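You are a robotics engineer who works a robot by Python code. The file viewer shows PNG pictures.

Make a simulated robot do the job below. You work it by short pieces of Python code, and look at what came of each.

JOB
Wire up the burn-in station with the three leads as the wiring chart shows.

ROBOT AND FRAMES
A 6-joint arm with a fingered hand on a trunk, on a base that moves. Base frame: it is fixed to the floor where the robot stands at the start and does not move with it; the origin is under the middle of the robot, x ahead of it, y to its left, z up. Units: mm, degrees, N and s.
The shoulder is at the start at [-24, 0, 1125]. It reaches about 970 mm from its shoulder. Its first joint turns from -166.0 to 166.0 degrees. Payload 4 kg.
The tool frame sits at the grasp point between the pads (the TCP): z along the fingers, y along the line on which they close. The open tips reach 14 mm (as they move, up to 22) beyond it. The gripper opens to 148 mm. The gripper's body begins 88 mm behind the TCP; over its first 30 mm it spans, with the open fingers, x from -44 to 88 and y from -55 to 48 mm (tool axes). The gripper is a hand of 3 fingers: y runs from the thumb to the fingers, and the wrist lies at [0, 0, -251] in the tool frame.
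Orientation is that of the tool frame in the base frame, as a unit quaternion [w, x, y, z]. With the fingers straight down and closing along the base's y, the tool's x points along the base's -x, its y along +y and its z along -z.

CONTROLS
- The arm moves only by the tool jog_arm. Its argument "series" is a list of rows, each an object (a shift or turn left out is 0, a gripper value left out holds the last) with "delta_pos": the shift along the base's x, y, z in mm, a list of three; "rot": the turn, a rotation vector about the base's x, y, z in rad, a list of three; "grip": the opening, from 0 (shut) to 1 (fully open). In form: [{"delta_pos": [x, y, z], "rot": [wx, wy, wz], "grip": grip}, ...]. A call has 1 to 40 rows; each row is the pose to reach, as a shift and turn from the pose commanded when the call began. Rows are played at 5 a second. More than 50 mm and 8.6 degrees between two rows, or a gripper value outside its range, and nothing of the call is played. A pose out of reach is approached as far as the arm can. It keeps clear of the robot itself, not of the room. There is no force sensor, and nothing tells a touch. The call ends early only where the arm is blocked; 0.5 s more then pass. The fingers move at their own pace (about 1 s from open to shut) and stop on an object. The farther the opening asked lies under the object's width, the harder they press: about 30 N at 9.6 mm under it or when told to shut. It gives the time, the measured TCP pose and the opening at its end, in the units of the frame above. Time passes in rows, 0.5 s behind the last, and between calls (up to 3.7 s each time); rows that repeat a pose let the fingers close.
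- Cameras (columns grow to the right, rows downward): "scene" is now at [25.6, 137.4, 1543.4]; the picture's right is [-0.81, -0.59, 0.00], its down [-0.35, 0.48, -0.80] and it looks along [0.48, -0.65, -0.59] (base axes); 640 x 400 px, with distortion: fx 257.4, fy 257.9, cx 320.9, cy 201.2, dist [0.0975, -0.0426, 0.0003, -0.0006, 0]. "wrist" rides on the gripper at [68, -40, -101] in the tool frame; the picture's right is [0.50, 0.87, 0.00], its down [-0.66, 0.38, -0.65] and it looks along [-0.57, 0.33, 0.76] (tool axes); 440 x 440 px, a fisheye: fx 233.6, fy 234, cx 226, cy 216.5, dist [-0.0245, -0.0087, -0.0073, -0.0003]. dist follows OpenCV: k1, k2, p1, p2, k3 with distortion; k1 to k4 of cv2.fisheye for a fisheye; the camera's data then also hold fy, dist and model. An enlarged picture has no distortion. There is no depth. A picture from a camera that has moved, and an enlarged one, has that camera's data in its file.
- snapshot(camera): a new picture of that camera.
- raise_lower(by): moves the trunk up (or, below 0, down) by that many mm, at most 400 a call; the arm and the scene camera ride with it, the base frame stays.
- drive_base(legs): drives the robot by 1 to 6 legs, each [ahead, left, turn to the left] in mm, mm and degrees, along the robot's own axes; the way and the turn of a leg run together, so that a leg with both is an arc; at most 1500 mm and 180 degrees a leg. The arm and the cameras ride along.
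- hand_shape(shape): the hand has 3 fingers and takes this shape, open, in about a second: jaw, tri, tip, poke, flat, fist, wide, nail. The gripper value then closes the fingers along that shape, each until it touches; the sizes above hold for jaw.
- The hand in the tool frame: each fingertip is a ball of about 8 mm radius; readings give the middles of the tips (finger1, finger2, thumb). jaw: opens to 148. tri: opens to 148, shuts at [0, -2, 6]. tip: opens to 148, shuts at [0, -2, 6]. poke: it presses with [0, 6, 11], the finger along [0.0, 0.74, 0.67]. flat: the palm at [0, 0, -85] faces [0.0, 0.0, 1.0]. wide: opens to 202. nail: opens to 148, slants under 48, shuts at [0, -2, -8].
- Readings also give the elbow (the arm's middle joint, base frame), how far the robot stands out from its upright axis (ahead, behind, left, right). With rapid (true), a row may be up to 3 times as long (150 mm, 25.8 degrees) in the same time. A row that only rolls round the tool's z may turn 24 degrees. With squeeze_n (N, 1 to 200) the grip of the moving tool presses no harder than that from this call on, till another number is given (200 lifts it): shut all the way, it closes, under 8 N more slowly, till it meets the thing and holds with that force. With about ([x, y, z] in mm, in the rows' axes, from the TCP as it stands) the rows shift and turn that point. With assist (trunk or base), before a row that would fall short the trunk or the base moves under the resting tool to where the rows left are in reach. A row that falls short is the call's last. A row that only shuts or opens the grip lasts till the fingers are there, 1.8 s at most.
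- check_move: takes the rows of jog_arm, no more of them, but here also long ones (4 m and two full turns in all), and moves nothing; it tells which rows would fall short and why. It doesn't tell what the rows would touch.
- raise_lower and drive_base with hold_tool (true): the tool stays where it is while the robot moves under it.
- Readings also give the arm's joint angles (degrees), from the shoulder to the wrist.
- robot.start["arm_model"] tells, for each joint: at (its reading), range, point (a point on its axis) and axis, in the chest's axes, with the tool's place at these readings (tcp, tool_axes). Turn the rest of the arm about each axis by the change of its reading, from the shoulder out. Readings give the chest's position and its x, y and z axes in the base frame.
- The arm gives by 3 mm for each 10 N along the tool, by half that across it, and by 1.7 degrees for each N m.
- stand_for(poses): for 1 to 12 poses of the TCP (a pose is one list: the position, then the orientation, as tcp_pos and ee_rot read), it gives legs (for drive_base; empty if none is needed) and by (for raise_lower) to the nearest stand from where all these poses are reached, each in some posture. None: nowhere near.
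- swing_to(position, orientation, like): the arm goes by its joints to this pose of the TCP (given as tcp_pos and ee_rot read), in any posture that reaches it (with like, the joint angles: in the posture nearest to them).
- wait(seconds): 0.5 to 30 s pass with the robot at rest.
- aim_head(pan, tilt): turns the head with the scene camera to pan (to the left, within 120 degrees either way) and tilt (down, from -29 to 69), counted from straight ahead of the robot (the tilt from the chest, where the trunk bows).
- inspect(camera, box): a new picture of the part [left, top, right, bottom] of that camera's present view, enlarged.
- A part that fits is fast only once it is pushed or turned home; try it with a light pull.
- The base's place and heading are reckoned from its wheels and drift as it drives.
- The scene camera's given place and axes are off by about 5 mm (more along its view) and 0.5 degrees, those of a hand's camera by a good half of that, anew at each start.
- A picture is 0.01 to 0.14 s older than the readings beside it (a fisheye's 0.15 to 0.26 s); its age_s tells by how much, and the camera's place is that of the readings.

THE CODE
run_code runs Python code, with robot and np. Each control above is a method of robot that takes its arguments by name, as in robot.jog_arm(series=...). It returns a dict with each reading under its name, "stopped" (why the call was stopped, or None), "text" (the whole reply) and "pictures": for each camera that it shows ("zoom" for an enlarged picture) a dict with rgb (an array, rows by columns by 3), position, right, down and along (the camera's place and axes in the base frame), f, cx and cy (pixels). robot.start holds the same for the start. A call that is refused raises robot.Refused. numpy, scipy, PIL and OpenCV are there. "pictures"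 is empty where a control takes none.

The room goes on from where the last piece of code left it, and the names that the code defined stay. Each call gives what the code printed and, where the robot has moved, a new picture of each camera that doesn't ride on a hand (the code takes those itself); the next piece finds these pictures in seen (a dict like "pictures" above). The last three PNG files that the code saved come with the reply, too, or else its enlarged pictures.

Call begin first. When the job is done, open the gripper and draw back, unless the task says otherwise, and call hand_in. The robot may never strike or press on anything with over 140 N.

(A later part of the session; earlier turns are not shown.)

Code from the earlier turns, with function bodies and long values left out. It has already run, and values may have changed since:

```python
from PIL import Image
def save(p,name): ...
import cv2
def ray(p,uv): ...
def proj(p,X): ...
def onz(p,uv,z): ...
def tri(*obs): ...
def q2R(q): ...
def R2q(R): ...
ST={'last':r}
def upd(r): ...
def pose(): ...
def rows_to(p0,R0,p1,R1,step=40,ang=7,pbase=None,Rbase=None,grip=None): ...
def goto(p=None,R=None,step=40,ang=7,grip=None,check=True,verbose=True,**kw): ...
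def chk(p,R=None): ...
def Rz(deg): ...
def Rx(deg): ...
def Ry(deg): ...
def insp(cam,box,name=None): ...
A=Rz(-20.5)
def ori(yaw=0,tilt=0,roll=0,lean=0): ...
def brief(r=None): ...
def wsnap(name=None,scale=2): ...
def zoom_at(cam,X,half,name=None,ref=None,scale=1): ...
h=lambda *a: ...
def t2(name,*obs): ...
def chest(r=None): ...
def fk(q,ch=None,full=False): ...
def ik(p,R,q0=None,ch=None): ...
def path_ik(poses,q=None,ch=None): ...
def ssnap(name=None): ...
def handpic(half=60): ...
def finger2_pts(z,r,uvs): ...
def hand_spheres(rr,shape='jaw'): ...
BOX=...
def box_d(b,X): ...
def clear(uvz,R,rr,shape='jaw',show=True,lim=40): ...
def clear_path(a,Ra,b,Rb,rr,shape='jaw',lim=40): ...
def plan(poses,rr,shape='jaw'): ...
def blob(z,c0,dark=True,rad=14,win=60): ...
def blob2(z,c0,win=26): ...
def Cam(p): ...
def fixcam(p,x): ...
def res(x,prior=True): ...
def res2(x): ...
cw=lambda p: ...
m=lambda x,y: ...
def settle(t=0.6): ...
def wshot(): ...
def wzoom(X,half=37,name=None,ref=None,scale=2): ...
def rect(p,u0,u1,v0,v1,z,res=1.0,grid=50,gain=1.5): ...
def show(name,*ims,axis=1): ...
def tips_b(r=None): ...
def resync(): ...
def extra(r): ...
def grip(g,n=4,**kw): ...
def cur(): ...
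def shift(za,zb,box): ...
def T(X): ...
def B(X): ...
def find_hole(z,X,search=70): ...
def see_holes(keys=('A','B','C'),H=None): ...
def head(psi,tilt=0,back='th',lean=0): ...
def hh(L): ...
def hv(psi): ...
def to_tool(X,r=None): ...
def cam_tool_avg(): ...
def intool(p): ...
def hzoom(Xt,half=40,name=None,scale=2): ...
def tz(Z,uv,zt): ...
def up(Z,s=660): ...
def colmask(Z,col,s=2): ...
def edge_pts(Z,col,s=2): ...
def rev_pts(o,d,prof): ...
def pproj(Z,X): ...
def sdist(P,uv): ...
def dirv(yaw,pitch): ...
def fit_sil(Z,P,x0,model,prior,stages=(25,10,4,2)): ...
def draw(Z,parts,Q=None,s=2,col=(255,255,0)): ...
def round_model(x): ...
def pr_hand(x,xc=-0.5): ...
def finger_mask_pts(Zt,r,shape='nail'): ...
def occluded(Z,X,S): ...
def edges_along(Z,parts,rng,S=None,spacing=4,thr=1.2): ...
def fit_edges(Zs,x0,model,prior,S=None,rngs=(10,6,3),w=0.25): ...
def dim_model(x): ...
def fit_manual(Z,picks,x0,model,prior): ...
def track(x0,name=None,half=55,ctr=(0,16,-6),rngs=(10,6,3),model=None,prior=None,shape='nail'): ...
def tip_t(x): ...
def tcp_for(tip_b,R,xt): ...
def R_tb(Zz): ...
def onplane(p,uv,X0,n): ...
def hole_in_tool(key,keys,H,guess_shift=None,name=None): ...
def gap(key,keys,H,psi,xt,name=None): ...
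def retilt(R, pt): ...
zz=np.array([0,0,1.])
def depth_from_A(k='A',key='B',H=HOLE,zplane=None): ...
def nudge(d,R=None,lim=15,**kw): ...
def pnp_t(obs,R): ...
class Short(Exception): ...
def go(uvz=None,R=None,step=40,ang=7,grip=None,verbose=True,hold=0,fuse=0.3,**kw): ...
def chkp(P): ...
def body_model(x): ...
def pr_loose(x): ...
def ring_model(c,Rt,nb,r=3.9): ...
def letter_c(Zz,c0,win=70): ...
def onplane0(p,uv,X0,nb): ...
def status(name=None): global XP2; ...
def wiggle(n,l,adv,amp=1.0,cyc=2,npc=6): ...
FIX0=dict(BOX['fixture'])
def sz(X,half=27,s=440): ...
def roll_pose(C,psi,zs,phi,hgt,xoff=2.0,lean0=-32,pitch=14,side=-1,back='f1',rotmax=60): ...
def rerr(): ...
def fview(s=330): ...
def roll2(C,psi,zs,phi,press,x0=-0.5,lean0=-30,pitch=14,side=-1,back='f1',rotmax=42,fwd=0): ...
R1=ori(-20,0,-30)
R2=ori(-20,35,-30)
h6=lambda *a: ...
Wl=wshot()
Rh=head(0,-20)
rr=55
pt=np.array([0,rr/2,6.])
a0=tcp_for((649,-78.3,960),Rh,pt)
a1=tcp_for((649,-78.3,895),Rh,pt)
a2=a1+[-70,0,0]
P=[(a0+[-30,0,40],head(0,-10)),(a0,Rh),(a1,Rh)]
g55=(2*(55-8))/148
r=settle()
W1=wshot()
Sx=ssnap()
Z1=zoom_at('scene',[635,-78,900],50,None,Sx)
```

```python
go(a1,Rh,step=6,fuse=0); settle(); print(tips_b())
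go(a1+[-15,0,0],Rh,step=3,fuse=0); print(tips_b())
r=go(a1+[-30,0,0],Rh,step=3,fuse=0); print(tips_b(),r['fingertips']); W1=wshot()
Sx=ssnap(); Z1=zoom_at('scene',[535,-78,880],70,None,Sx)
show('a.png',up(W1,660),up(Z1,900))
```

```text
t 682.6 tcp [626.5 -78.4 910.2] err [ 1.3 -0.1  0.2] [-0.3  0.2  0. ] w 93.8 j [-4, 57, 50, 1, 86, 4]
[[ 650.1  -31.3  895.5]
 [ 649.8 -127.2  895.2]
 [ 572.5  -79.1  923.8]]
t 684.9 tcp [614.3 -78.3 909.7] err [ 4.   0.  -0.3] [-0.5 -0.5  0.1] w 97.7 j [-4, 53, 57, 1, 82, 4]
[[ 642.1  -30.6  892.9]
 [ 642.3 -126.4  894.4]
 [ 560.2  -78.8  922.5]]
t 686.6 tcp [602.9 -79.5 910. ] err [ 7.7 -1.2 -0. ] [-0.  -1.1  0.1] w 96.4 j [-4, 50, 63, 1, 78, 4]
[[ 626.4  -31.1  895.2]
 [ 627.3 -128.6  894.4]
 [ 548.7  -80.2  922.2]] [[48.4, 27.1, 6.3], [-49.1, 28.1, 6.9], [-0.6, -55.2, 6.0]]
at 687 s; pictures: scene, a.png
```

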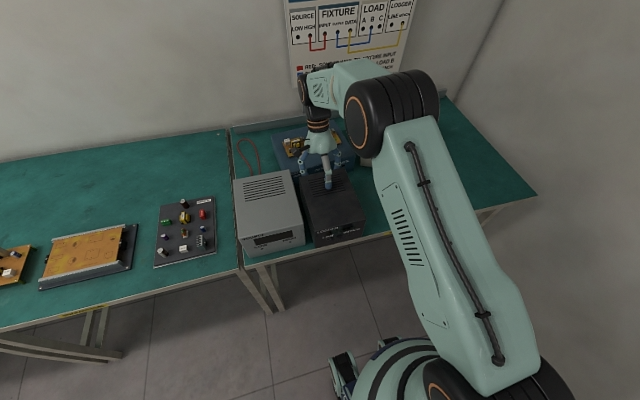

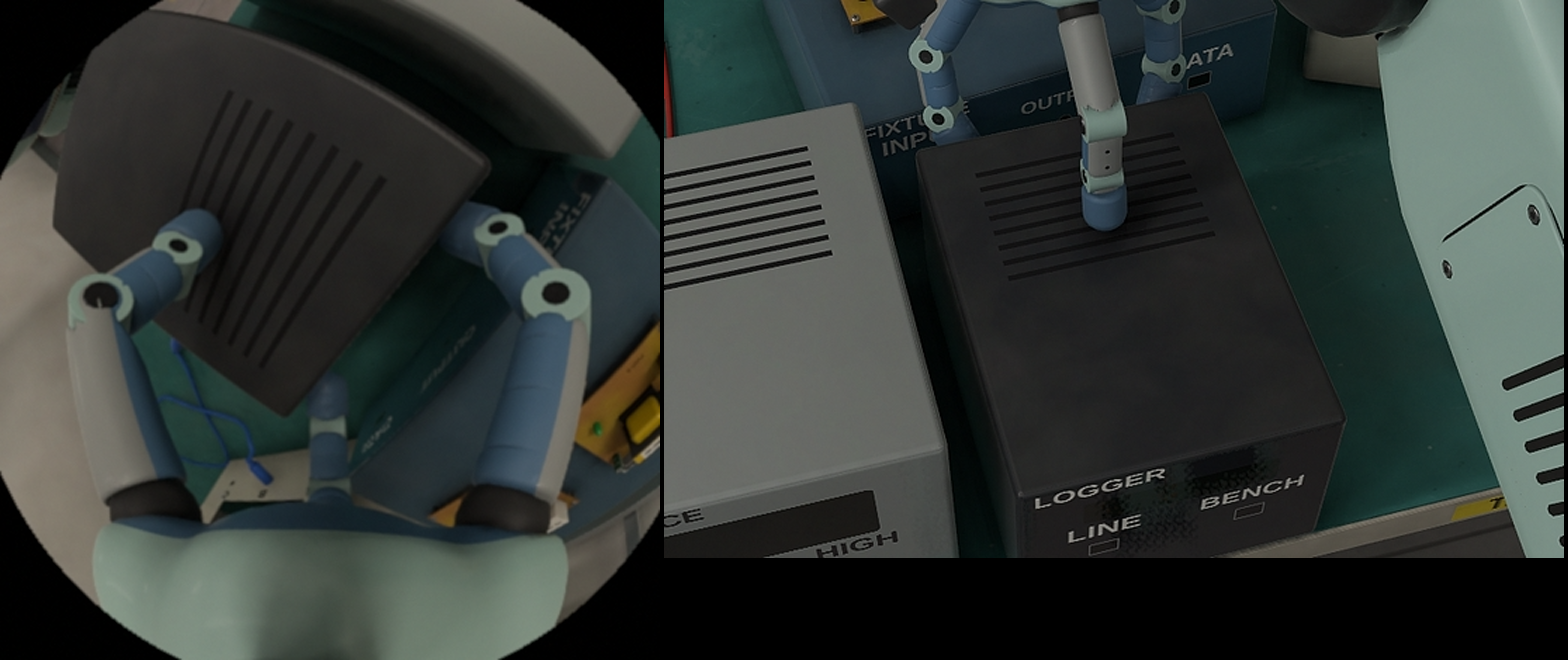

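```python
for d in (45,60,76):
    r=go(a1+[-d,0,0],Rh,step=3,fuse=0); tb=tips_b(); print(tb[:2])
    assert abs((np.array(r['tcp_pos'])-ST['cp'])[2])<4
go(cur()+[14,0,0],Rh,step=4,fuse=0); go(cur()+[5,0,60],Rh,step=15)
go((560,-79,1060),ori(0,0,-30),grip=1); Wl=wshot()
Image.fromarray(rect(Wl,340,700,-220,80,908,0.4,20)).save('a.png'); Image.fromarray(rect(Wl,560,920,-300,100,882,0.4,20)).save('b.png')
```

```text
t 689.0 tcp [587.2 -79.  910.3] err [ 7.  -0.7  0.3] [-0.3 -1.1  0.2] w 95.6 j [-4, 48, 68, 1, 76, 4]
[[ 612.4  -30.7  895.1]
 [ 611.9 -126.6  896.8]]
t 690.7 tcp [571.8 -79.8 910. ] err [ 6.6 -1.5 -0. ] [-0.1 -0.7  0. ] w 94.3 j [-4, 46, 73, 1, 73, 4]
[[ 594.9  -31.2  895.8]
 [ 595.5 -126.7  896.1]]
t 692.4 tcp [555.4 -78.9 911.2] err [ 6.1 -0.6  1.2] [-0.2 -0.8  0.1] w 94.3 j [-4, 43, 78, 1, 70, 5]
[[ 579.1  -31.5  895.8]
 [ 579.1 -125.9  897.4]]
t 693.7 tcp [566.  -78.7 909. ] err [ 2.8 -0.4 -1. ] [-0.1 -0.   0.1] w 89.9 j [-4, 45, 74, 1, 73, 4]
t 695.2 tcp [567.7 -80.3 969.8] err [-0.5 -2.  -0.2] [-0.1 -0.   0.1] w 93.0 j [-4, 41, 71, 1, 80, 4]
t 697.4 tcp [ 560.1  -79.2 1058.8] err [ 0.1 -0.2 -1.2] [-0.  -0.2 -0.1] w 146.6 j [-5, 20, 90, -1, 62, -54]
at 698 s; pictures: scene, a.png, b.png
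```

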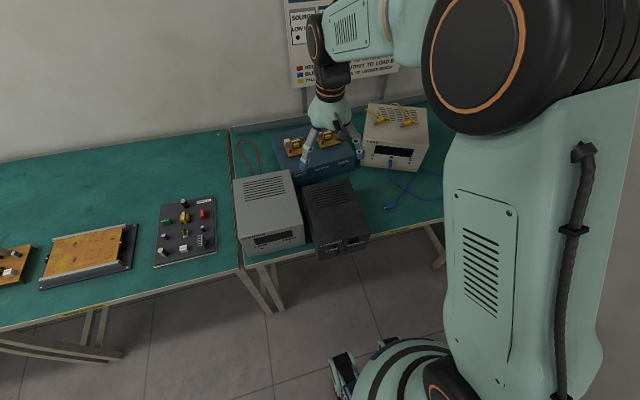

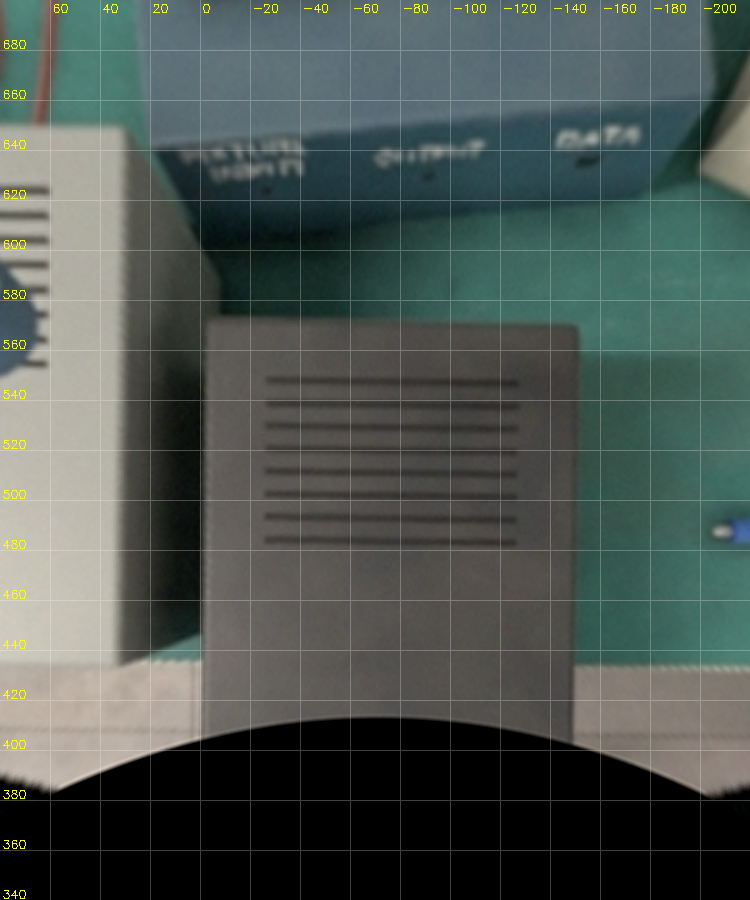

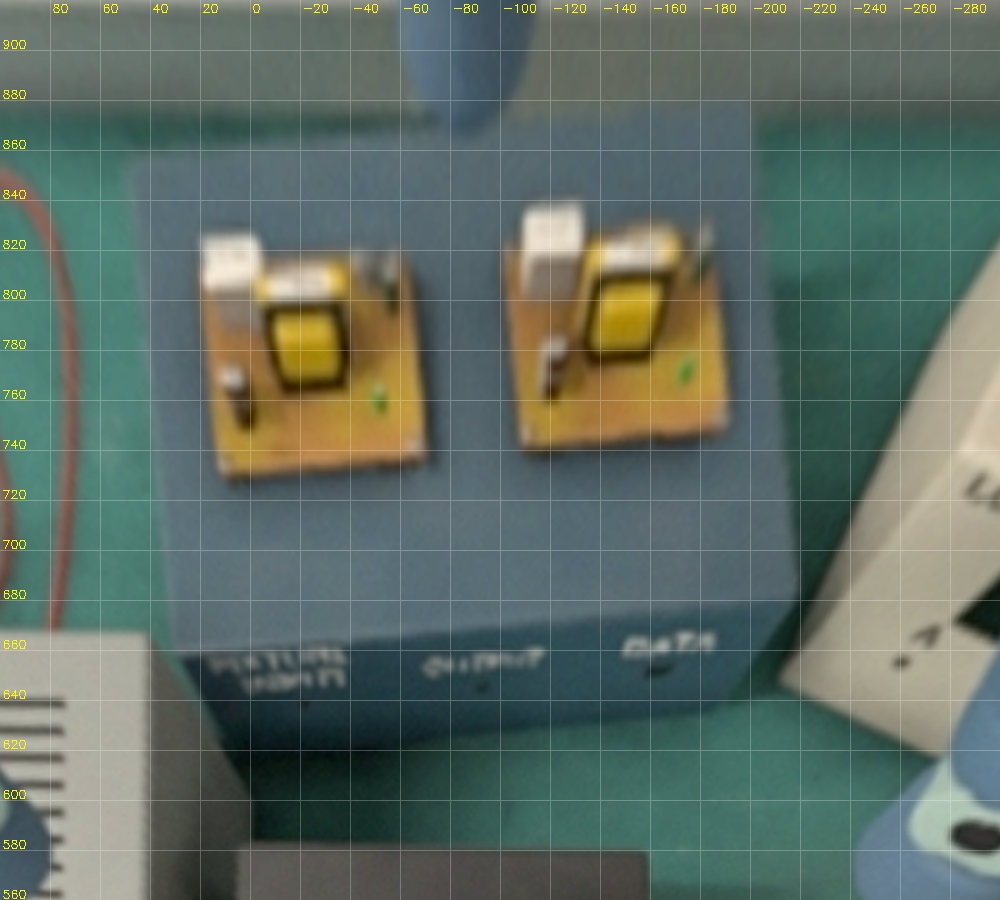

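```python
BOX['logger'].update(c=[471.5,-75.5],yaw=-1)
print(FIX0)
def setfix(c,yaw):
    BOX['fixture'].update(c=list(c),yaw=yaw); BOX['pcbs'].update(c=(np.array(c)+10*hv(yaw)[:2]).tolist(),yaw=yaw)
    n_,l_=hv(yaw),hv(yaw+90); C=np.r_[c,845.]-100*n_
    return {'INPUT':C+78.5*l_,'OUTPUT':C,'DATA':C-78.5*l_}
for c,yaw in (((768.5,-85),4.8),((790,-85),4.8),((803,-88),4.8),((803,-95),2),((803,-88),0)):
    S_=setfix(c,yaw); print('---',c,yaw)
    for k,back in (('INPUT','th'),('INPUT','f1'),('OUTPUT','th')):
        for tilt,d in ((3,-12),(14,8.5)):
            R_=head(yaw,tilt,back); Rt=head(yaw,tilt,'th')
            a=tcp_for(S_[k]+d*hv(yaw),Rt,np.array([0,37.8,-8.9]))
            if tilt==14: a=S_[k]-29.4*hv(yaw)-(A.T@Rt)@np.array([0,0,-8.5])
            print(k,back,tilt,end=' '); clear(a,R_,22,'nail',lim=25)
setfix((768.5,-85),4.8)
```

```text
{'c': [765, -83], 'yaw': 6, 'size': [190, 252], 'top': 882}
--- (768.5, -85) 4.8
INPUT th 3 {'source': (-12.6, 'f1.0'), 'logger': (-26.9, 'th.0'), 'fixture': (13.7, 'f2.0')}
INPUT th 14 {'source': (-19.2, 'cam'), 'logger': (-11.6, 'th.0'), 'fixture': (0.9, 'f2.1')}
INPUT f1 3 {'source': (-12.6, 'f2.0'), 'logger': (-26.9, 'f1.0'), 'fixture': (13.7, 'th.0')}
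INPUT f1 14 {'source': (-9.0, 'palm'), 'logger': (-11.6, 'f1.0'), 'fixture': (0.9, 'th.1')}
OUTPUT th 3 {'logger': (-19.0, 'th.0'), 'fixture': (13.7, 'f1.0')}
OUTPUT th 14 {'source': (24.4, 'cam'), 'logger': (-3.6, 'th.0'), 'fixture': (0.9, 'f2.1')}
--- (790, -85) 4.8
INPUT th 3 {'source': (-10.3, 'cam'), 'logger': (-5.4, 'th.0'), 'fixture': (13.7, 'f2.0')}
INPUT th 14 {'source': (-19.2, 'cam'), 'logger': (9.9, 'th.0'), 'fixture': (0.9, 'f2.1')}
INPUT f1 3 {'source': (-8.9, 'palm'), 'logger': (-5.4, 'f1.0'), 'fixture': (13.7, 'th.0')}
INPUT f1 14 {'source': (-9.1, 'palm'), 'logger': (9.9, 'f1.0'), 'fixture': (0.9, 'th.1')}
OUTPUT th 3 {'logger': (2.5, 'th.0'), 'fixture': (13.7, 'f1.0')}
OUTPUT th 14 {'source': (24.2, 'cam'), 'logger': (7.2, 'cam'), 'fixture': (0.9, 'f2.1')}
--- (803, -88) 4.8
INPUT th 3 {'source': (-10.3, 'cam'), 'logger': (7.7, 'th.0'), 'fixture': (13.7, 'f2.0')}
INPUT th 14 {'source': (-19.2, 'cam'), 'logger': (23.0, 'th.0'), 'fixture': (0.9, 'f2.1')}
INPUT f1 3 {'source': (-3.8, 'palm'), 'logger': (7.7, 'f1.0'), 'fixture': (13.7, 'th.0')}
INPUT f1 14 {'source': (-1.0, 'palm'), 'logger': (22.5, 'cam'), 'fixture': (0.9, 'th.1')}
OUTPUT th 3 {'logger': (15.6, 'th.0'), 'fixture': (13.7, 'f1.0')}
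OUTPUT th 14 {'logger': (15.8, 'cam'), 'fixture': (0.9, 'f2.1')}
--- (803, -95) 2
INPUT th 3 {'source': (-10.3, 'cam'), 'logger': (10.8, 'th.0'), 'fixture': (13.7, 'f2.0')}
INPUT th 14 {'source': (-19.2, 'cam'), 'fixture': (0.9, 'f2.1')}
INPUT f1 3 {'source': (-2.3, 'palm'), 'logger': (10.8, 'f1.0'), 'fixture': (13.7, 'th.0')}
INPUT f1 14 {'source': (-2.6, 'palm'), 'logger': (22.1, 'cam'), 'fixture': (0.9, 'th.1')}
OUTPUT th 3 {'logger': (14.9, 'th.0'), 'fixture': (13.7, 'f2.0')}
OUTPUT th 14 {'source': (24.1, 'cam'), 'logger': (18.1, 'cam'), 'fixture': (0.9, 'f2.1')}
--- (803, -88) 0
INPUT th 3 {'source': (-10.3, 'cam'), 'logger': (13.2, 'th.0'), 'fixture': (13.7, 'f2.0')}
INPUT th 14 {'source': (-19.2, 'cam'), 'fixture': (0.9, 'f1.1')}
INPUT f1 3 {'source': (-10.0, 'palm'), 'logger': (13.2, 'f1.0'), 'fixture': (13.7, 'th.0')}
INPUT f1 14 {'source': (-11.0, 'palm'), 'logger': (21.9, 'cam'), 'fixture': (0.9, 'th.1')}
OUTPUT th 3 {'source': (12.2, 'cam'), 'logger': (14.6, 'th.0'), 'fixture': (13.7, 'f1.0')}
OUTPUT th 14 {'source': (10.2, 'cam'), 'logger': (19.9, 'cam'), 'fixture': (0.9, 'f1.1')}
at 698 s; pictures: none, as the robot has not moved
```

```python
S_=setfix((768.5,-85),4.8); nF=hv(4.8)
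for rr,tilt in ((45,0),(45,5),(50,3),(40,8)):
    Rh=head(4.8,tilt); pt=np.array([0,rr/2,6.]); c_=S_['OUTPUT']+[0,0,24]-13*nF
    a1=tcp_for(c_,Rh,pt); print(rr,tilt,a1,end=''); clear(a1,Rh,rr,'jaw')
rr=45; Rh=head(4.8,0); pt=np.array([0,rr/2,6.]); a1=tcp_for(S_['OUTPUT']+[0,0,24]-14*nF,Rh,pt)
P=[(a1+[0,0,110],Rh),(a1,Rh)]; plan(P,rr,'jaw'); chkp(P+[(a1+[50,0,0],Rh)])
```

```text
45 0 [633.5 -96.3 875. ]{'logger': (-3.0, 'th.1'), 'fixture': (-1.1, 'f2.1')}
45 5 [633.  -96.4 873. ]{'logger': (-6.6, 'th.0'), 'fixture': (0.3, 'f1.1')}
50 3 [630.7 -96.6 873.7]{'logger': (-9.9, 'th.1'), 'fixture': (0.3, 'f2.1')}
40 8 [635.3 -96.2 872.2]{'logger': (-5.2, 'th.0'), 'fixture': (0.5, 'f1.1')}
[632.5 -96.4 985. ] [-2.7 35.7  0.  76.1 -0.4 60.6 -1.5] True
   clear {}
[632.5 -96.4 875. ] [-2.6 44.6  0.  79.1 -0.5 48.8 -1.4] True
   clear {'logger': (-3.9, 'th.1'), 'fixture': (-0.1, 'f2.1')}
6 every row is in reach
at 698 s; pictures: scene
```

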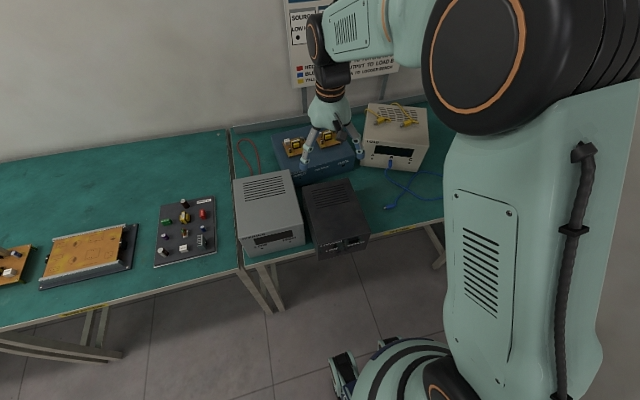

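```python
rr=45; Rh=ori(4.8,25,-150); pt=np.r_[-0.5*rr*np.array([0.866,0.5]),6.]
a1=tcp_for(S_['OUTPUT']+[0,0,23]-16*nF,Rh,pt); print(a1, a1+np.array([[0.866*rr,rr/2,6],[-0.866*rr,rr/2,6],[0,-rr,6]])@(A.T@Rh).T)
P=[(a1+[-10,0,120],ori(4.8,12,-150)),(a1+[0,0,60],Rh),(a1,Rh)]; plan(P,rr,'jaw'); ok=chkp(P+[(a1+[55,0,0],Rh)])
clear(a1+9*nF,Rh,rr)
```

```text
[670.7 -93.2 882.9] [[ 713.9  -89.6  896.5]
 [ 656.2 -133.5  868. ]
 [ 649.6  -55.9  868. ]]
[ 660.7  -93.2 1002.9] [-2.7 31.2  0.  82.1 -0.  47.1 58.3] True
   clear {}
[670.7 -93.2 942.9] [-2.4 31.9  0.  96.1  1.6 19.5 56.7] True
   clear {'fixture': (39.4, 'th.2')}
[670.7 -93.2 882.9] [-2.4 38.1  0.  96.5  2.4 12.9 55.8] True
   clear {'fixture': (5.2, 'f1.2'), 'pcbs': (19.8, 'f1.2')}
9 every row is in reach
{'fixture': (-2.3, 'f2.2'), 'pcbs': (10.8, 'f1.2')}
at 698 s; pictures: scene
```

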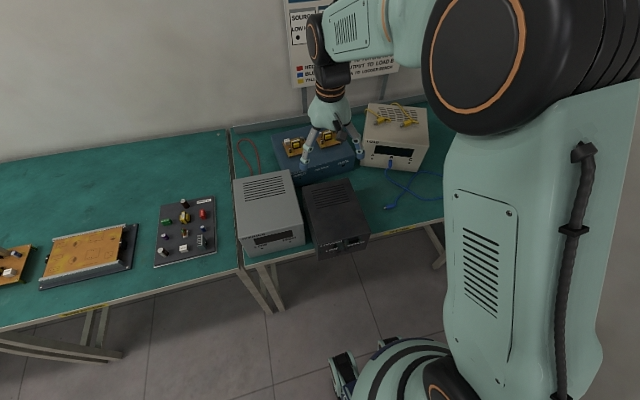

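```python
g45=2*(45-8)/148
go(P[0][0],P[0][1],grip=g45); go(P[1][0],Rh); settle(); print(tips_b())
go(a1,Rh,step=10); settle(); print(tips_b())
dP=hv(-3)
for d in (12,20,28):
    r=go(a1+d*dP,Rh,step=2.5,fuse=0); print(tips_b()[1:])
    assert np.linalg.norm(np.array(r['tcp_pos'])-ST['cp'])<16
W1=wshot(); Sx=ssnap(); Z1=zoom_at('scene',[720,-85,880],70,None,Sx)
show('a.png',up(W1,660),up(Z1,900))
```

```text
t 701.8 tcp [ 659.9  -93.6 1002.2] err [-0.8 -0.4 -0.7] [-0.3 -0.1 -0.1] w 74.5 j [-3, 31, 83, 0, 47, 59]
t 702.8 tcp [669.7 -91.5 939.9] err [-1.   1.7 -3. ] [-0.2  0.1 -0.1] w 74.5 j [-3, 32, 96, 1, 19, 58]
[[ 714.1  -86.8  955.4]
 [ 656.4 -130.9  927.3]
 [ 649.5  -53.4  927. ]]
t 705.0 tcp [671.5 -94.8 883. ] err [ 0.8 -1.6  0.1] [-0.2  0.1  0. ] w 74.5 j [-2, 38, 96, 1, 13, 57]
[[ 714.8  -91.4  896.8]
 [ 657.2 -135.5  868.7]
 [ 650.3  -58.   868.4]]
t 707.0 tcp [681.2 -94.1 883.5] err [-1.4 -0.3  0.6] [-0.3  0.3  0.2] w 75.3 j [-2, 39, 94, 2, 15, 56]
[[ 665.8 -134.8  869.1]
 [ 659.9  -55.9  868.6]]
t 708.3 tcp [681.9 -94.7 883.5] err [-8.8 -0.5  0.6] [0.  0.9 0.6] w 71.8 j [-2, 40, 92, 4, 16, 54]
[[ 664.6 -131.3  867.5]
 [ 658.2  -55.7  868.3]]
t 709.6 tcp [686.8 -95.  883.8] err [-11.8  -0.3   0.9] [-0.1  1.6  1.3] w 73.7 j [-2, 41, 90, 4, 18, 52]
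[[ 668.  -131.5  868.3]
 [ 662.3  -55.7  869.1]]
at 710 s; pictures: scene, a.png
```

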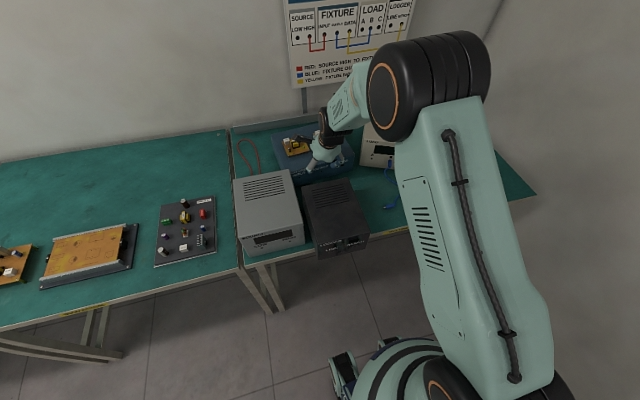

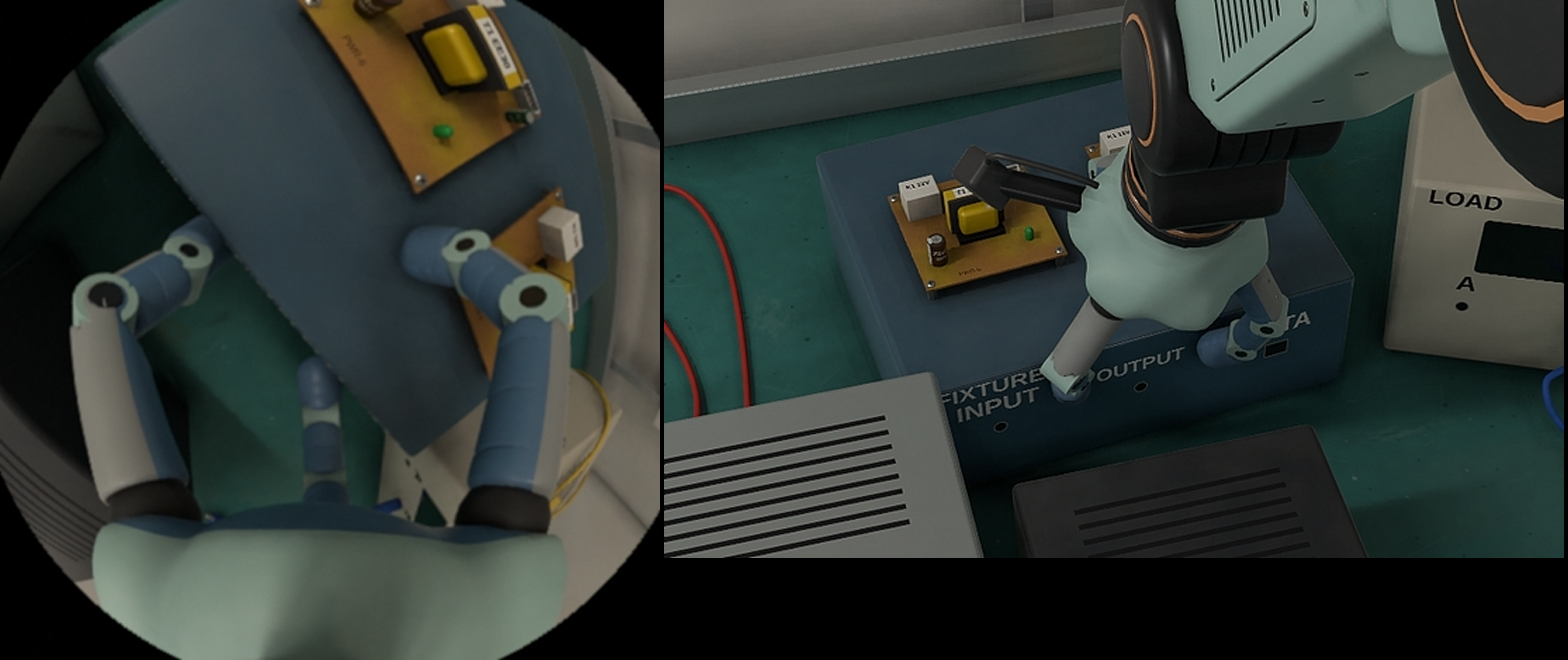

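```python
Za=zoom_at('scene',[800,20,882],40,None,Sx)
r=go(a1+32*dP,Rh,step=2,fuse=0); settle(); print(tips_b()[1:]); Zb=zoom_at('scene',[800,20,882],40,None,Sx)
ga,gb=[cv2.cvtColor(z['rgb'],cv2.COLOR_RGB2GRAY).astype(np.float32) for z in (Za,Zb)]
show('a.png',Za['rgb'],Zb['rgb'],np.clip(128+3*(Zb['rgb'].astype(int)-Za['rgb']),0,255).astype(np.uint8))
```

```text
t 711.1 tcp [688.8 -96.9 884. ] err [-13.8  -2.    1.1] [-0.3  1.9  1.5] w 76.4 j [-2, 41, 90, 4, 19, 52]
[[ 668.6 -131.4  868.6]
 [ 663.1  -55.5  867.9]]
at 712 s; pictures: scene, a.png
```

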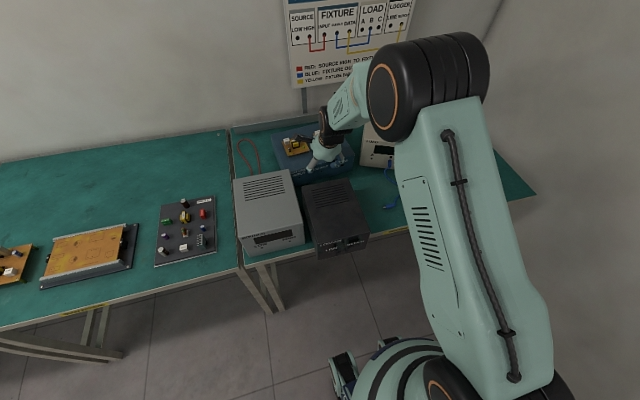

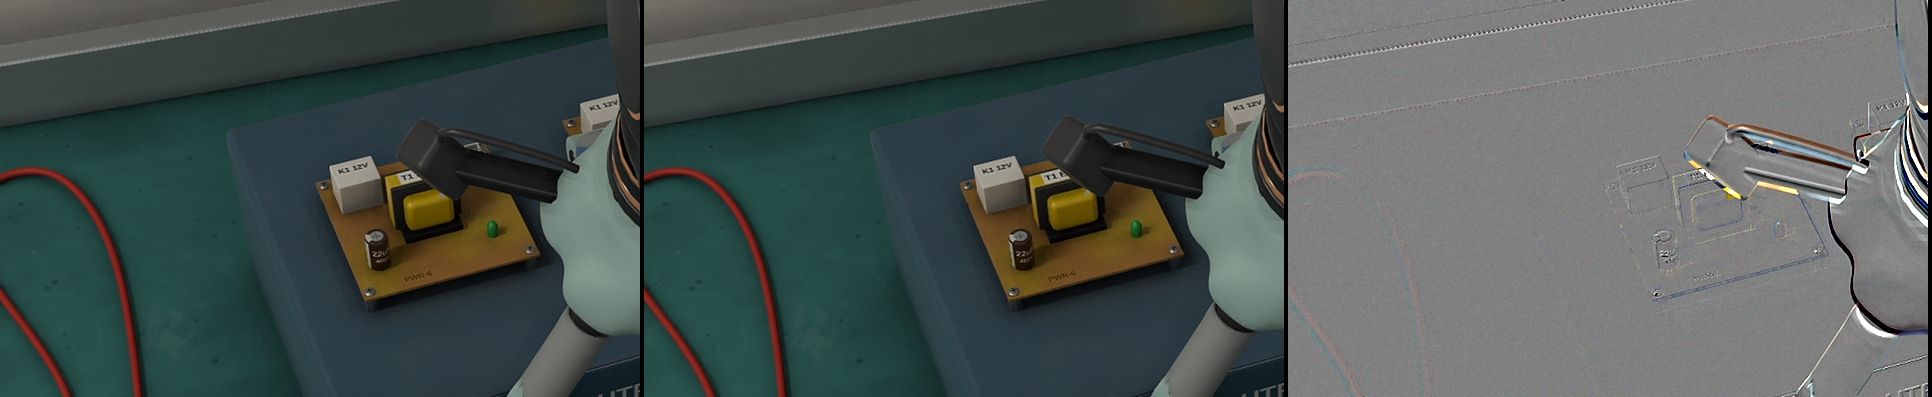

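```python
go(a1+2*dP,Rh,step=5,fuse=0); resync(); go(a1+[-3,0,70],Rh,step=15); go((600,-85,1040),ori(0,5,-90),grip=1); go((560,-79,1060),ori(0,0,-30))
Wl2=wshot()
i1=rect(Wl,560,920,-300,100,882,0.5,20); i2=rect(Wl2,560,920,-300,100,882,0.5,20)
show('a.png',i1,i2)
Sx=ssnap(); Z1=zoom_at('scene',[720,-85,850],50,None,Sx); show('b.png',up(Z1,1200))
```

```text
t 713.4 tcp [672.6 -92.9 883.1] err [-0.1  0.4  0.2] [ 0.  -0.  -0.1] w 73.9 j [-2, 38, 96, 3, 13, 55]
t 714.9 tcp [668.1 -93.2 952.7] err [ 0.4  0.1 -0.2] [ 0.  -0.  -0.1] w 74.2 j [-2, 30, 97, 2, 20, 56]
t 717.0 tcp [ 600.3  -87.  1040.7] err [ 0.3 -2.   0.7] [0.  0.1 0.5] w 147.0 j [-4, 24, 87, -1, 56, 5]
t 719.3 tcp [ 559.5  -79.7 1058.9] err [-0.5 -0.7 -1.1] [0.  0.  0.2] w 147.0 j [-5, 20, 90, -1, 62, -54]
at 720 s; pictures: scene, a.png, b.png
```

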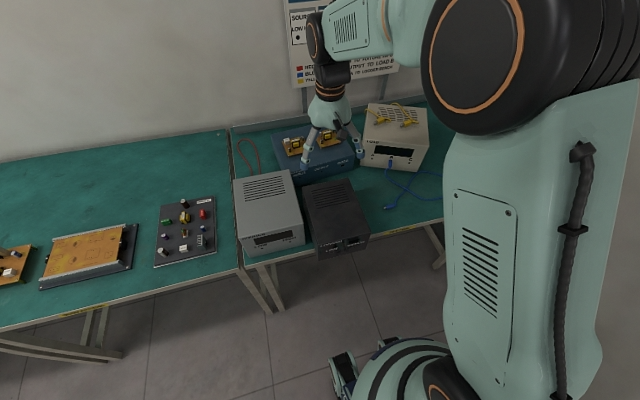

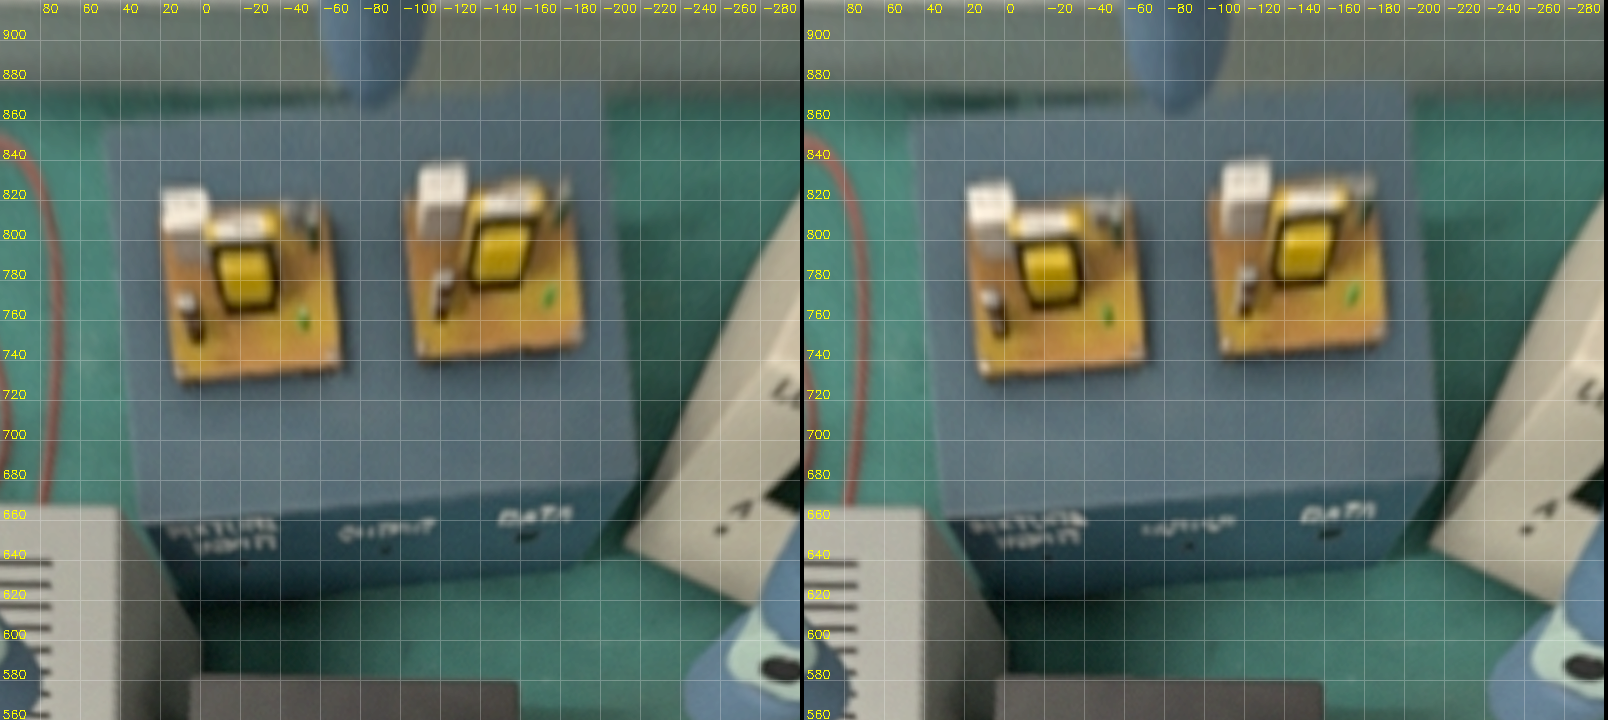

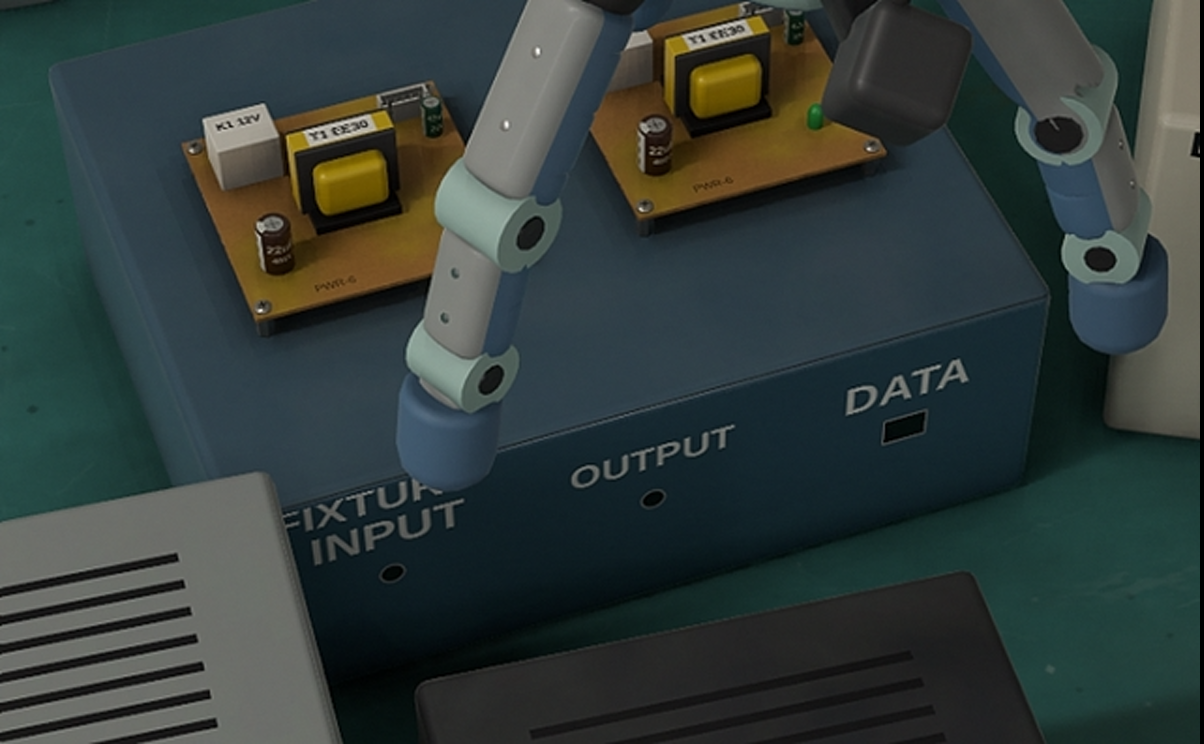

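```python
for c,yaw in (((770.5,-85),4.8),((790,-85),4.8),((800,-85),4.8)):
    S_=setfix(c,yaw); print('---',c,yaw)
    for k,back,lean in (('INPUT','f1',0),('INPUT','f1',10),('INPUT','f1',-10),('OUTPUT','th',0),('DATA','th',0)):
        for tilt,d in ((3,-8),(14,8.5)):
            R_=head(yaw,tilt,back,lean); Rt=head(yaw,tilt,'th',lean)
            a=tcp_for(S_[k]+d*hv(yaw),Rt,np.array([0,37.8+(4.5 if k=='DATA' else 0),-8.9]))
            if tilt==14: a=S_[k]-29.4*hv(yaw)-(A.T@Rt)@np.array([0,0,-8.5])
            print(k,back,lean,tilt,end=' '); clear(a,R_,22,'nail',lim=25)
S_=setfix((770.5,-85),4.8)
```

```text
--- (770.5, -85) 4.8
INPUT f1 0 3 {'source': (-8.9, 'palm'), 'logger': (-20.9, 'f1.0'), 'fixture': (9.7, 'th.0')}
INPUT f1 0 14 {'source': (-9.1, 'palm'), 'logger': (-9.6, 'f1.0'), 'fixture': (0.9, 'th.1')}
INPUT f1 10 3 {'source': (-6.8, 'f2.1'), 'logger': (-20.3, 'f1.0'), 'fixture': (9.3, 'th.0')}
INPUT f1 10 14 {'source': (-0.8, 'f2.0'), 'logger': (-8.8, 'f1.0'), 'fixture': (-1.5, 'th.0')}
INPUT f1 -10 3 {'source': (-17.1, 'palm'), 'logger': (-21.5, 'f1.0'), 'fixture': (10.1, 'f2.0')}
INPUT f1 -10 14 {'source': (-18.7, 'palm'), 'logger': (-10.1, 'f1.0'), 'fixture': (-1.0, 'f2.1')}
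OUTPUT th 0 3 {'logger': (-13.0, 'th.0'), 'fixture': (9.7, 'f1.0')}
OUTPUT th 0 14 {'source': (24.4, 'cam'), 'logger': (-1.6, 'th.0'), 'fixture': (0.9, 'f2.1')}
DATA th 0 3 {'logger': (11.5, 'cam'), 'fixture': (14.2, 'f1.0')}
DATA th 0 14 {'logger': (3.1, 'cam'), 'fixture': (0.9, 'f2.1')}
--- (790, -85) 4.8
INPUT f1 0 3 {'source': (-9.0, 'palm'), 'logger': (-1.4, 'f1.0'), 'fixture': (9.7, 'th.0')}
INPUT f1 0 14 {'source': (-9.1, 'palm'), 'logger': (9.9, 'f1.0'), 'fixture': (0.9, 'th.1')}
INPUT f1 10 3 {'source': (6.9, 'palm'), 'logger': (-0.8, 'f1.0'), 'fixture': (9.3, 'th.0')}
INPUT f1 10 14 {'source': (6.9, 'palm'), 'logger': (8.9, 'cam'), 'fixture': (-1.5, 'th.0')}
INPUT f1 -10 3 {'source': (-17.1, 'palm'), 'logger': (-2.0, 'f1.0'), 'fixture': (10.1, 'f2.0')}
INPUT f1 -10 14 {'source': (-18.9, 'palm'), 'logger': (9.4, 'f1.0'), 'fixture': (-1.0, 'f2.1')}
OUTPUT th 0 3 {'logger': (6.5, 'th.0'), 'fixture': (9.7, 'f1.0')}
OUTPUT th 0 14 {'source': (24.2, 'cam'), 'logger': (7.2, 'cam'), 'fixture': (0.9, 'f2.1')}
DATA th 0 3 {'logger': (17.2, 'cam'), 'fixture': (14.2, 'f1.0')}
DATA th 0 14 {'logger': (12.1, 'cam'), 'fixture': (0.9, 'f2.1'), 'load': (22.1, 'f2.0')}
--- (800, -85) 4.8
INPUT f1 0 3 {'source': (-3.8, 'palm'), 'logger': (8.6, 'f1.0'), 'fixture': (9.7, 'th.0')}
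INPUT f1 0 14 {'source': (-4.5, 'palm'), 'logger': (19.9, 'f1.0'), 'fixture': (0.9, 'th.1')}
INPUT f1 10 3 {'source': (8.5, 'palm'), 'logger': (9.2, 'f1.0'), 'fixture': (9.3, 'th.0')}
INPUT f1 10 14 {'source': (8.0, 'palm'), 'logger': (18.4, 'cam'), 'fixture': (-1.5, 'th.0')}
INPUT f1 -10 3 {'source': (-17.1, 'palm'), 'logger': (8.0, 'f1.0'), 'fixture': (10.1, 'f2.0')}
INPUT f1 -10 14 {'source': (-19.0, 'palm'), 'logger': (19.4, 'f1.0'), 'fixture': (-1.0, 'f2.1')}
OUTPUT th 0 3 {'logger': (16.5, 'th.0'), 'fixture': (9.7, 'f1.0')}
OUTPUT th 0 14 {'source': (24.0, 'cam'), 'logger': (13.5, 'cam'), 'fixture': (0.9, 'f2.1')}
DATA th 0 3 {'logger': (23.3, 'cam'), 'fixture': (14.2, 'f1.0'), 'load': (22.1, 'f2.0')}
DATA th 0 14 {'logger': (19.6, 'cam'), 'fixture': (0.9, 'f2.1'), 'load': (20.9, 'f2.0')}
at 720 s; pictures: none, as the robot has not moved
```

```python
rr=45; Rh=ori(4.0,25,-150); pt=np.r_[-0.5*rr*np.array([0.866,0.5]),6.]
a1=tcp_for(S_['OUTPUT']+[0,0,22]-16*nF,Rh,pt)
go(a1+[-10,0,120],ori(4.8,12,-150),grip=g45); go(a1+[0,0,60],Rh); go(a1,Rh,step=10); settle(); t0_=tips_b(); print(t0_)
log=[]
for d in (12,18,22,25,28,31,34,37):
    r=go(a1+d*hv(0)+zz*min(3,max(0,(d-15)*0.3)),Rh,step=1.5,fuse=0,verbose=False); e=(np.array(r['tcp_pos'])-ST['cp'])@A; tb=tips_b()
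    print(d,'lag',e,'tips',tb[1],tb[2])
    if np.linalg.norm(e)>16: print('limit'); break
```

```text
t 723.8 tcp [ 663.9  -92.2 1002.5] err [1.1 1.3 0.6] [ 0.3  0.3 -0.2] w 73.3 j [-3, 32, 81, 0, 48, 58]
t 724.6 tcp [671.2 -93.9 944. ] err [-1.5 -0.4  2.1] [-0.1 -0.1  0.1] w 73.3 j [-2, 32, 96, 0, 19, 59]
t 726.4 tcp [673.2 -92.6 882.6] err [0.5 0.8 0.7] [-0.1 -0.1  0.1] w 73.3 j [-3, 38, 96, 0, 13, 58]
[[ 716.   -89.6  896.4]
 [ 658.1 -133.6  867.5]
 [ 652.6  -55.2  867.8]]
12 lag [-2.2  0.2 -0.3] tips [ 667.8 -134.3  866.7] [660.9 -55.5 865.9]
18 lag [-6.5 -1.7 -0.8] tips [ 668.1 -134.9  866.5] [660.8 -54.8 866.6]
22 lag [-8.8 -2.1 -1.7] tips [ 668.3 -134.1  866.2] [662.3 -54.8 866.5]
25 lag [-10.   -2.9  -0.6] tips [ 669.1 -133.   868.1] [664.  -55.6 868.5]
28 lag [-12.3  -2.8  -1.5] tips [ 669.1 -131.6  869.4] [664.3 -55.2 867.8]
31 lag [-13.1  -1.8  -3.3] tips [ 671.2 -129.9  866.5] [666.6 -54.2 866.1]
34 lag [-13.4  -1.6  -1.2] tips [ 673.2 -129.8  867.2] [668.3 -52.6 867.6]
37 lag [-13.   -1.3  -0.7] tips [ 676.7 -129.5  867.6] [671.7 -52.3 868.1]
at 736 s; pictures: scene
```

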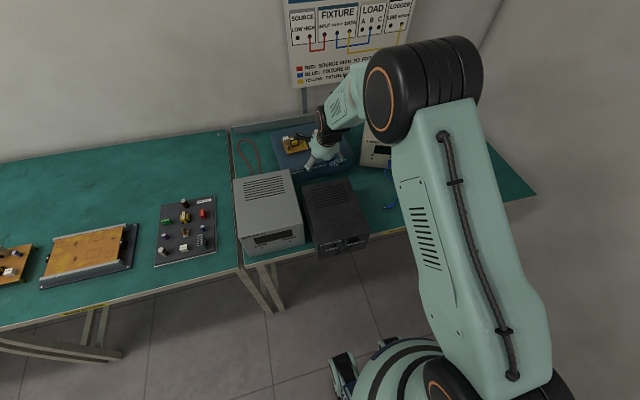

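```python
for d in (41,45,49,53,57,60):
    r=go(a1+d*hv(0)+zz*3+[0,-(d-37)*0.25,0],Rh,step=1.5,fuse=0,verbose=False); e=(np.array(r['tcp_pos'])-ST['cp'])@A; tb=tips_b()
    print(d,'lag',e,'tips',tb[1],tb[2])
    if np.linalg.norm(e)>16.5: print('limit'); break
    if tb[1:,0].mean()>694.5: break
go(cur()+[-24,2,-2],Rh,step=4,fuse=0); resync(); go(cur()+[-5,0,70],Rh,step=15); go((610,-85,1040),ori(0,5,-90),grip=1); go((570,-79,1060),ori(0,0,-30))
Wl2=wshot(); show('a.png',rect(Wl2,560,940,-300,100,882,0.4,20))
```

```text
41 lag [-12.5   0.   -0.3] tips [ 679.9 -128.   868.6] [676.2 -51.2 868.7]
45 lag [-13.4   2.   -1.5] tips [ 681.9 -126.6  867. ] [679.3 -50.3 867.6]
49 lag [-12.8   0.5  -0.3] tips [ 686.4 -128.7  868.2] [683.7 -52.  869. ]
53 lag [-13.4   1.1  -0. ] tips [ 689.7 -129.1  868.5] [687.  -52.4 869.4]
57 lag [-12.1   0.4  -0.5] tips [ 694.5 -128.7  868.6] [692.3 -54.  868.9]
60 lag [-13.7   3.4  -0.7] tips [ 696.  -126.5  868.4] [692.9 -51.  868. ]
t 744.0 tcp [709.2 -96.7 881.7] err [ 0.5  0.5 -1.2] [ 0.1  0.  -0.2] w 71.4 j [-2, 42, 87, 2, 18, 57]
t 745.5 tcp [705.8 -97.8 952.1] err [ 1.6 -1.2  0.4] [ 0.1  0.  -0.2] w 73.5 j [-2, 35, 88, 1, 25, 58]
t 747.7 tcp [ 609.1  -86.1 1039.5] err [-0.9 -1.1 -0.5] [-0.  -0.3  0.4] w 147.7 j [-4, 25, 85, -1, 57, 5]
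t 749.9 tcp [ 569.9  -80.1 1061.5] err [-0.1 -1.1  1.5] [-0.2 -0.1 -0.1] w 147.7 j [-5, 22, 88, -1, 63, -54]
at 751 s; pictures: scene, a.png
```

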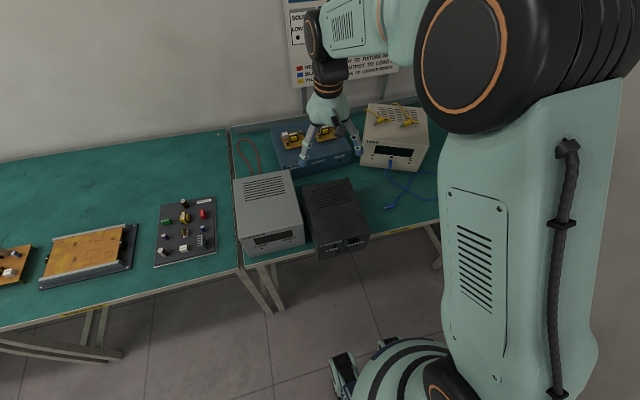

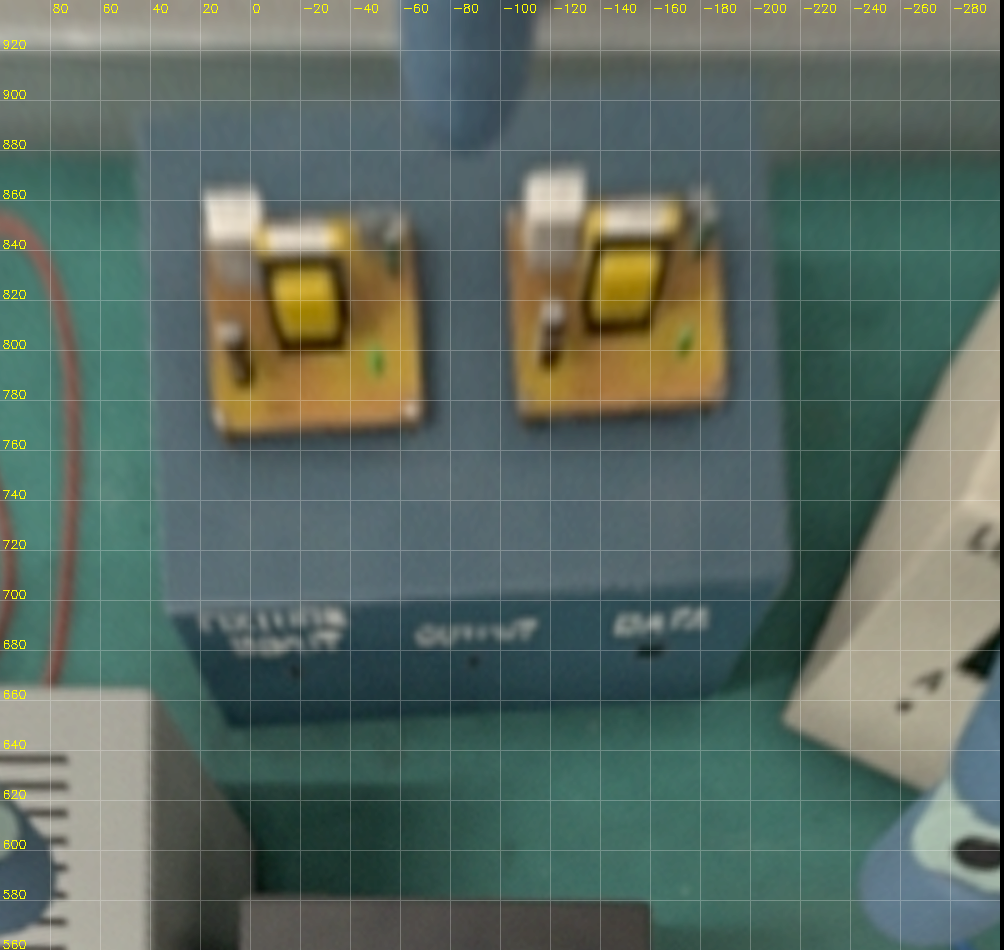

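```python
S_=setfix((801.5,-85),3.0)
V1={k:wzoom(S_[k],37,None,Wl2) for k in S_}
go((600,-215,985),ori(35,10,-30)); W2=wshot(); V2={k:wzoom(S_[k],37,None,W2) for k in S_}
def mark(z,X,c=(0,255,0)):
    im=z['rgb'].copy(); im=(255*np.clip(im/255*1.6,0,1)**0.8).astype(np.uint8)
    for x in np.atleast_2d(X): cv2.drawMarker(im,tuple(int(round(q)) for q in proj(z,B(x))),c,cv2.MARKER_TILTED_CROSS,8,1)
    return im
show('a.png',np.hstack([mark(V1[k],S_[k]) for k in S_]),np.hstack([mark(V2[k],S_[k]) for k in S_]),axis=0)
```

```text
t 752.2 tcp [ 600.8 -215.3  985.3] err [ 0.8 -0.3  0.3] [ 0.1 -0.1  0.4] w 147.7 j [13, 28, 92, 13, 47, -116]
at 753 s; pictures: scene, a.png
```

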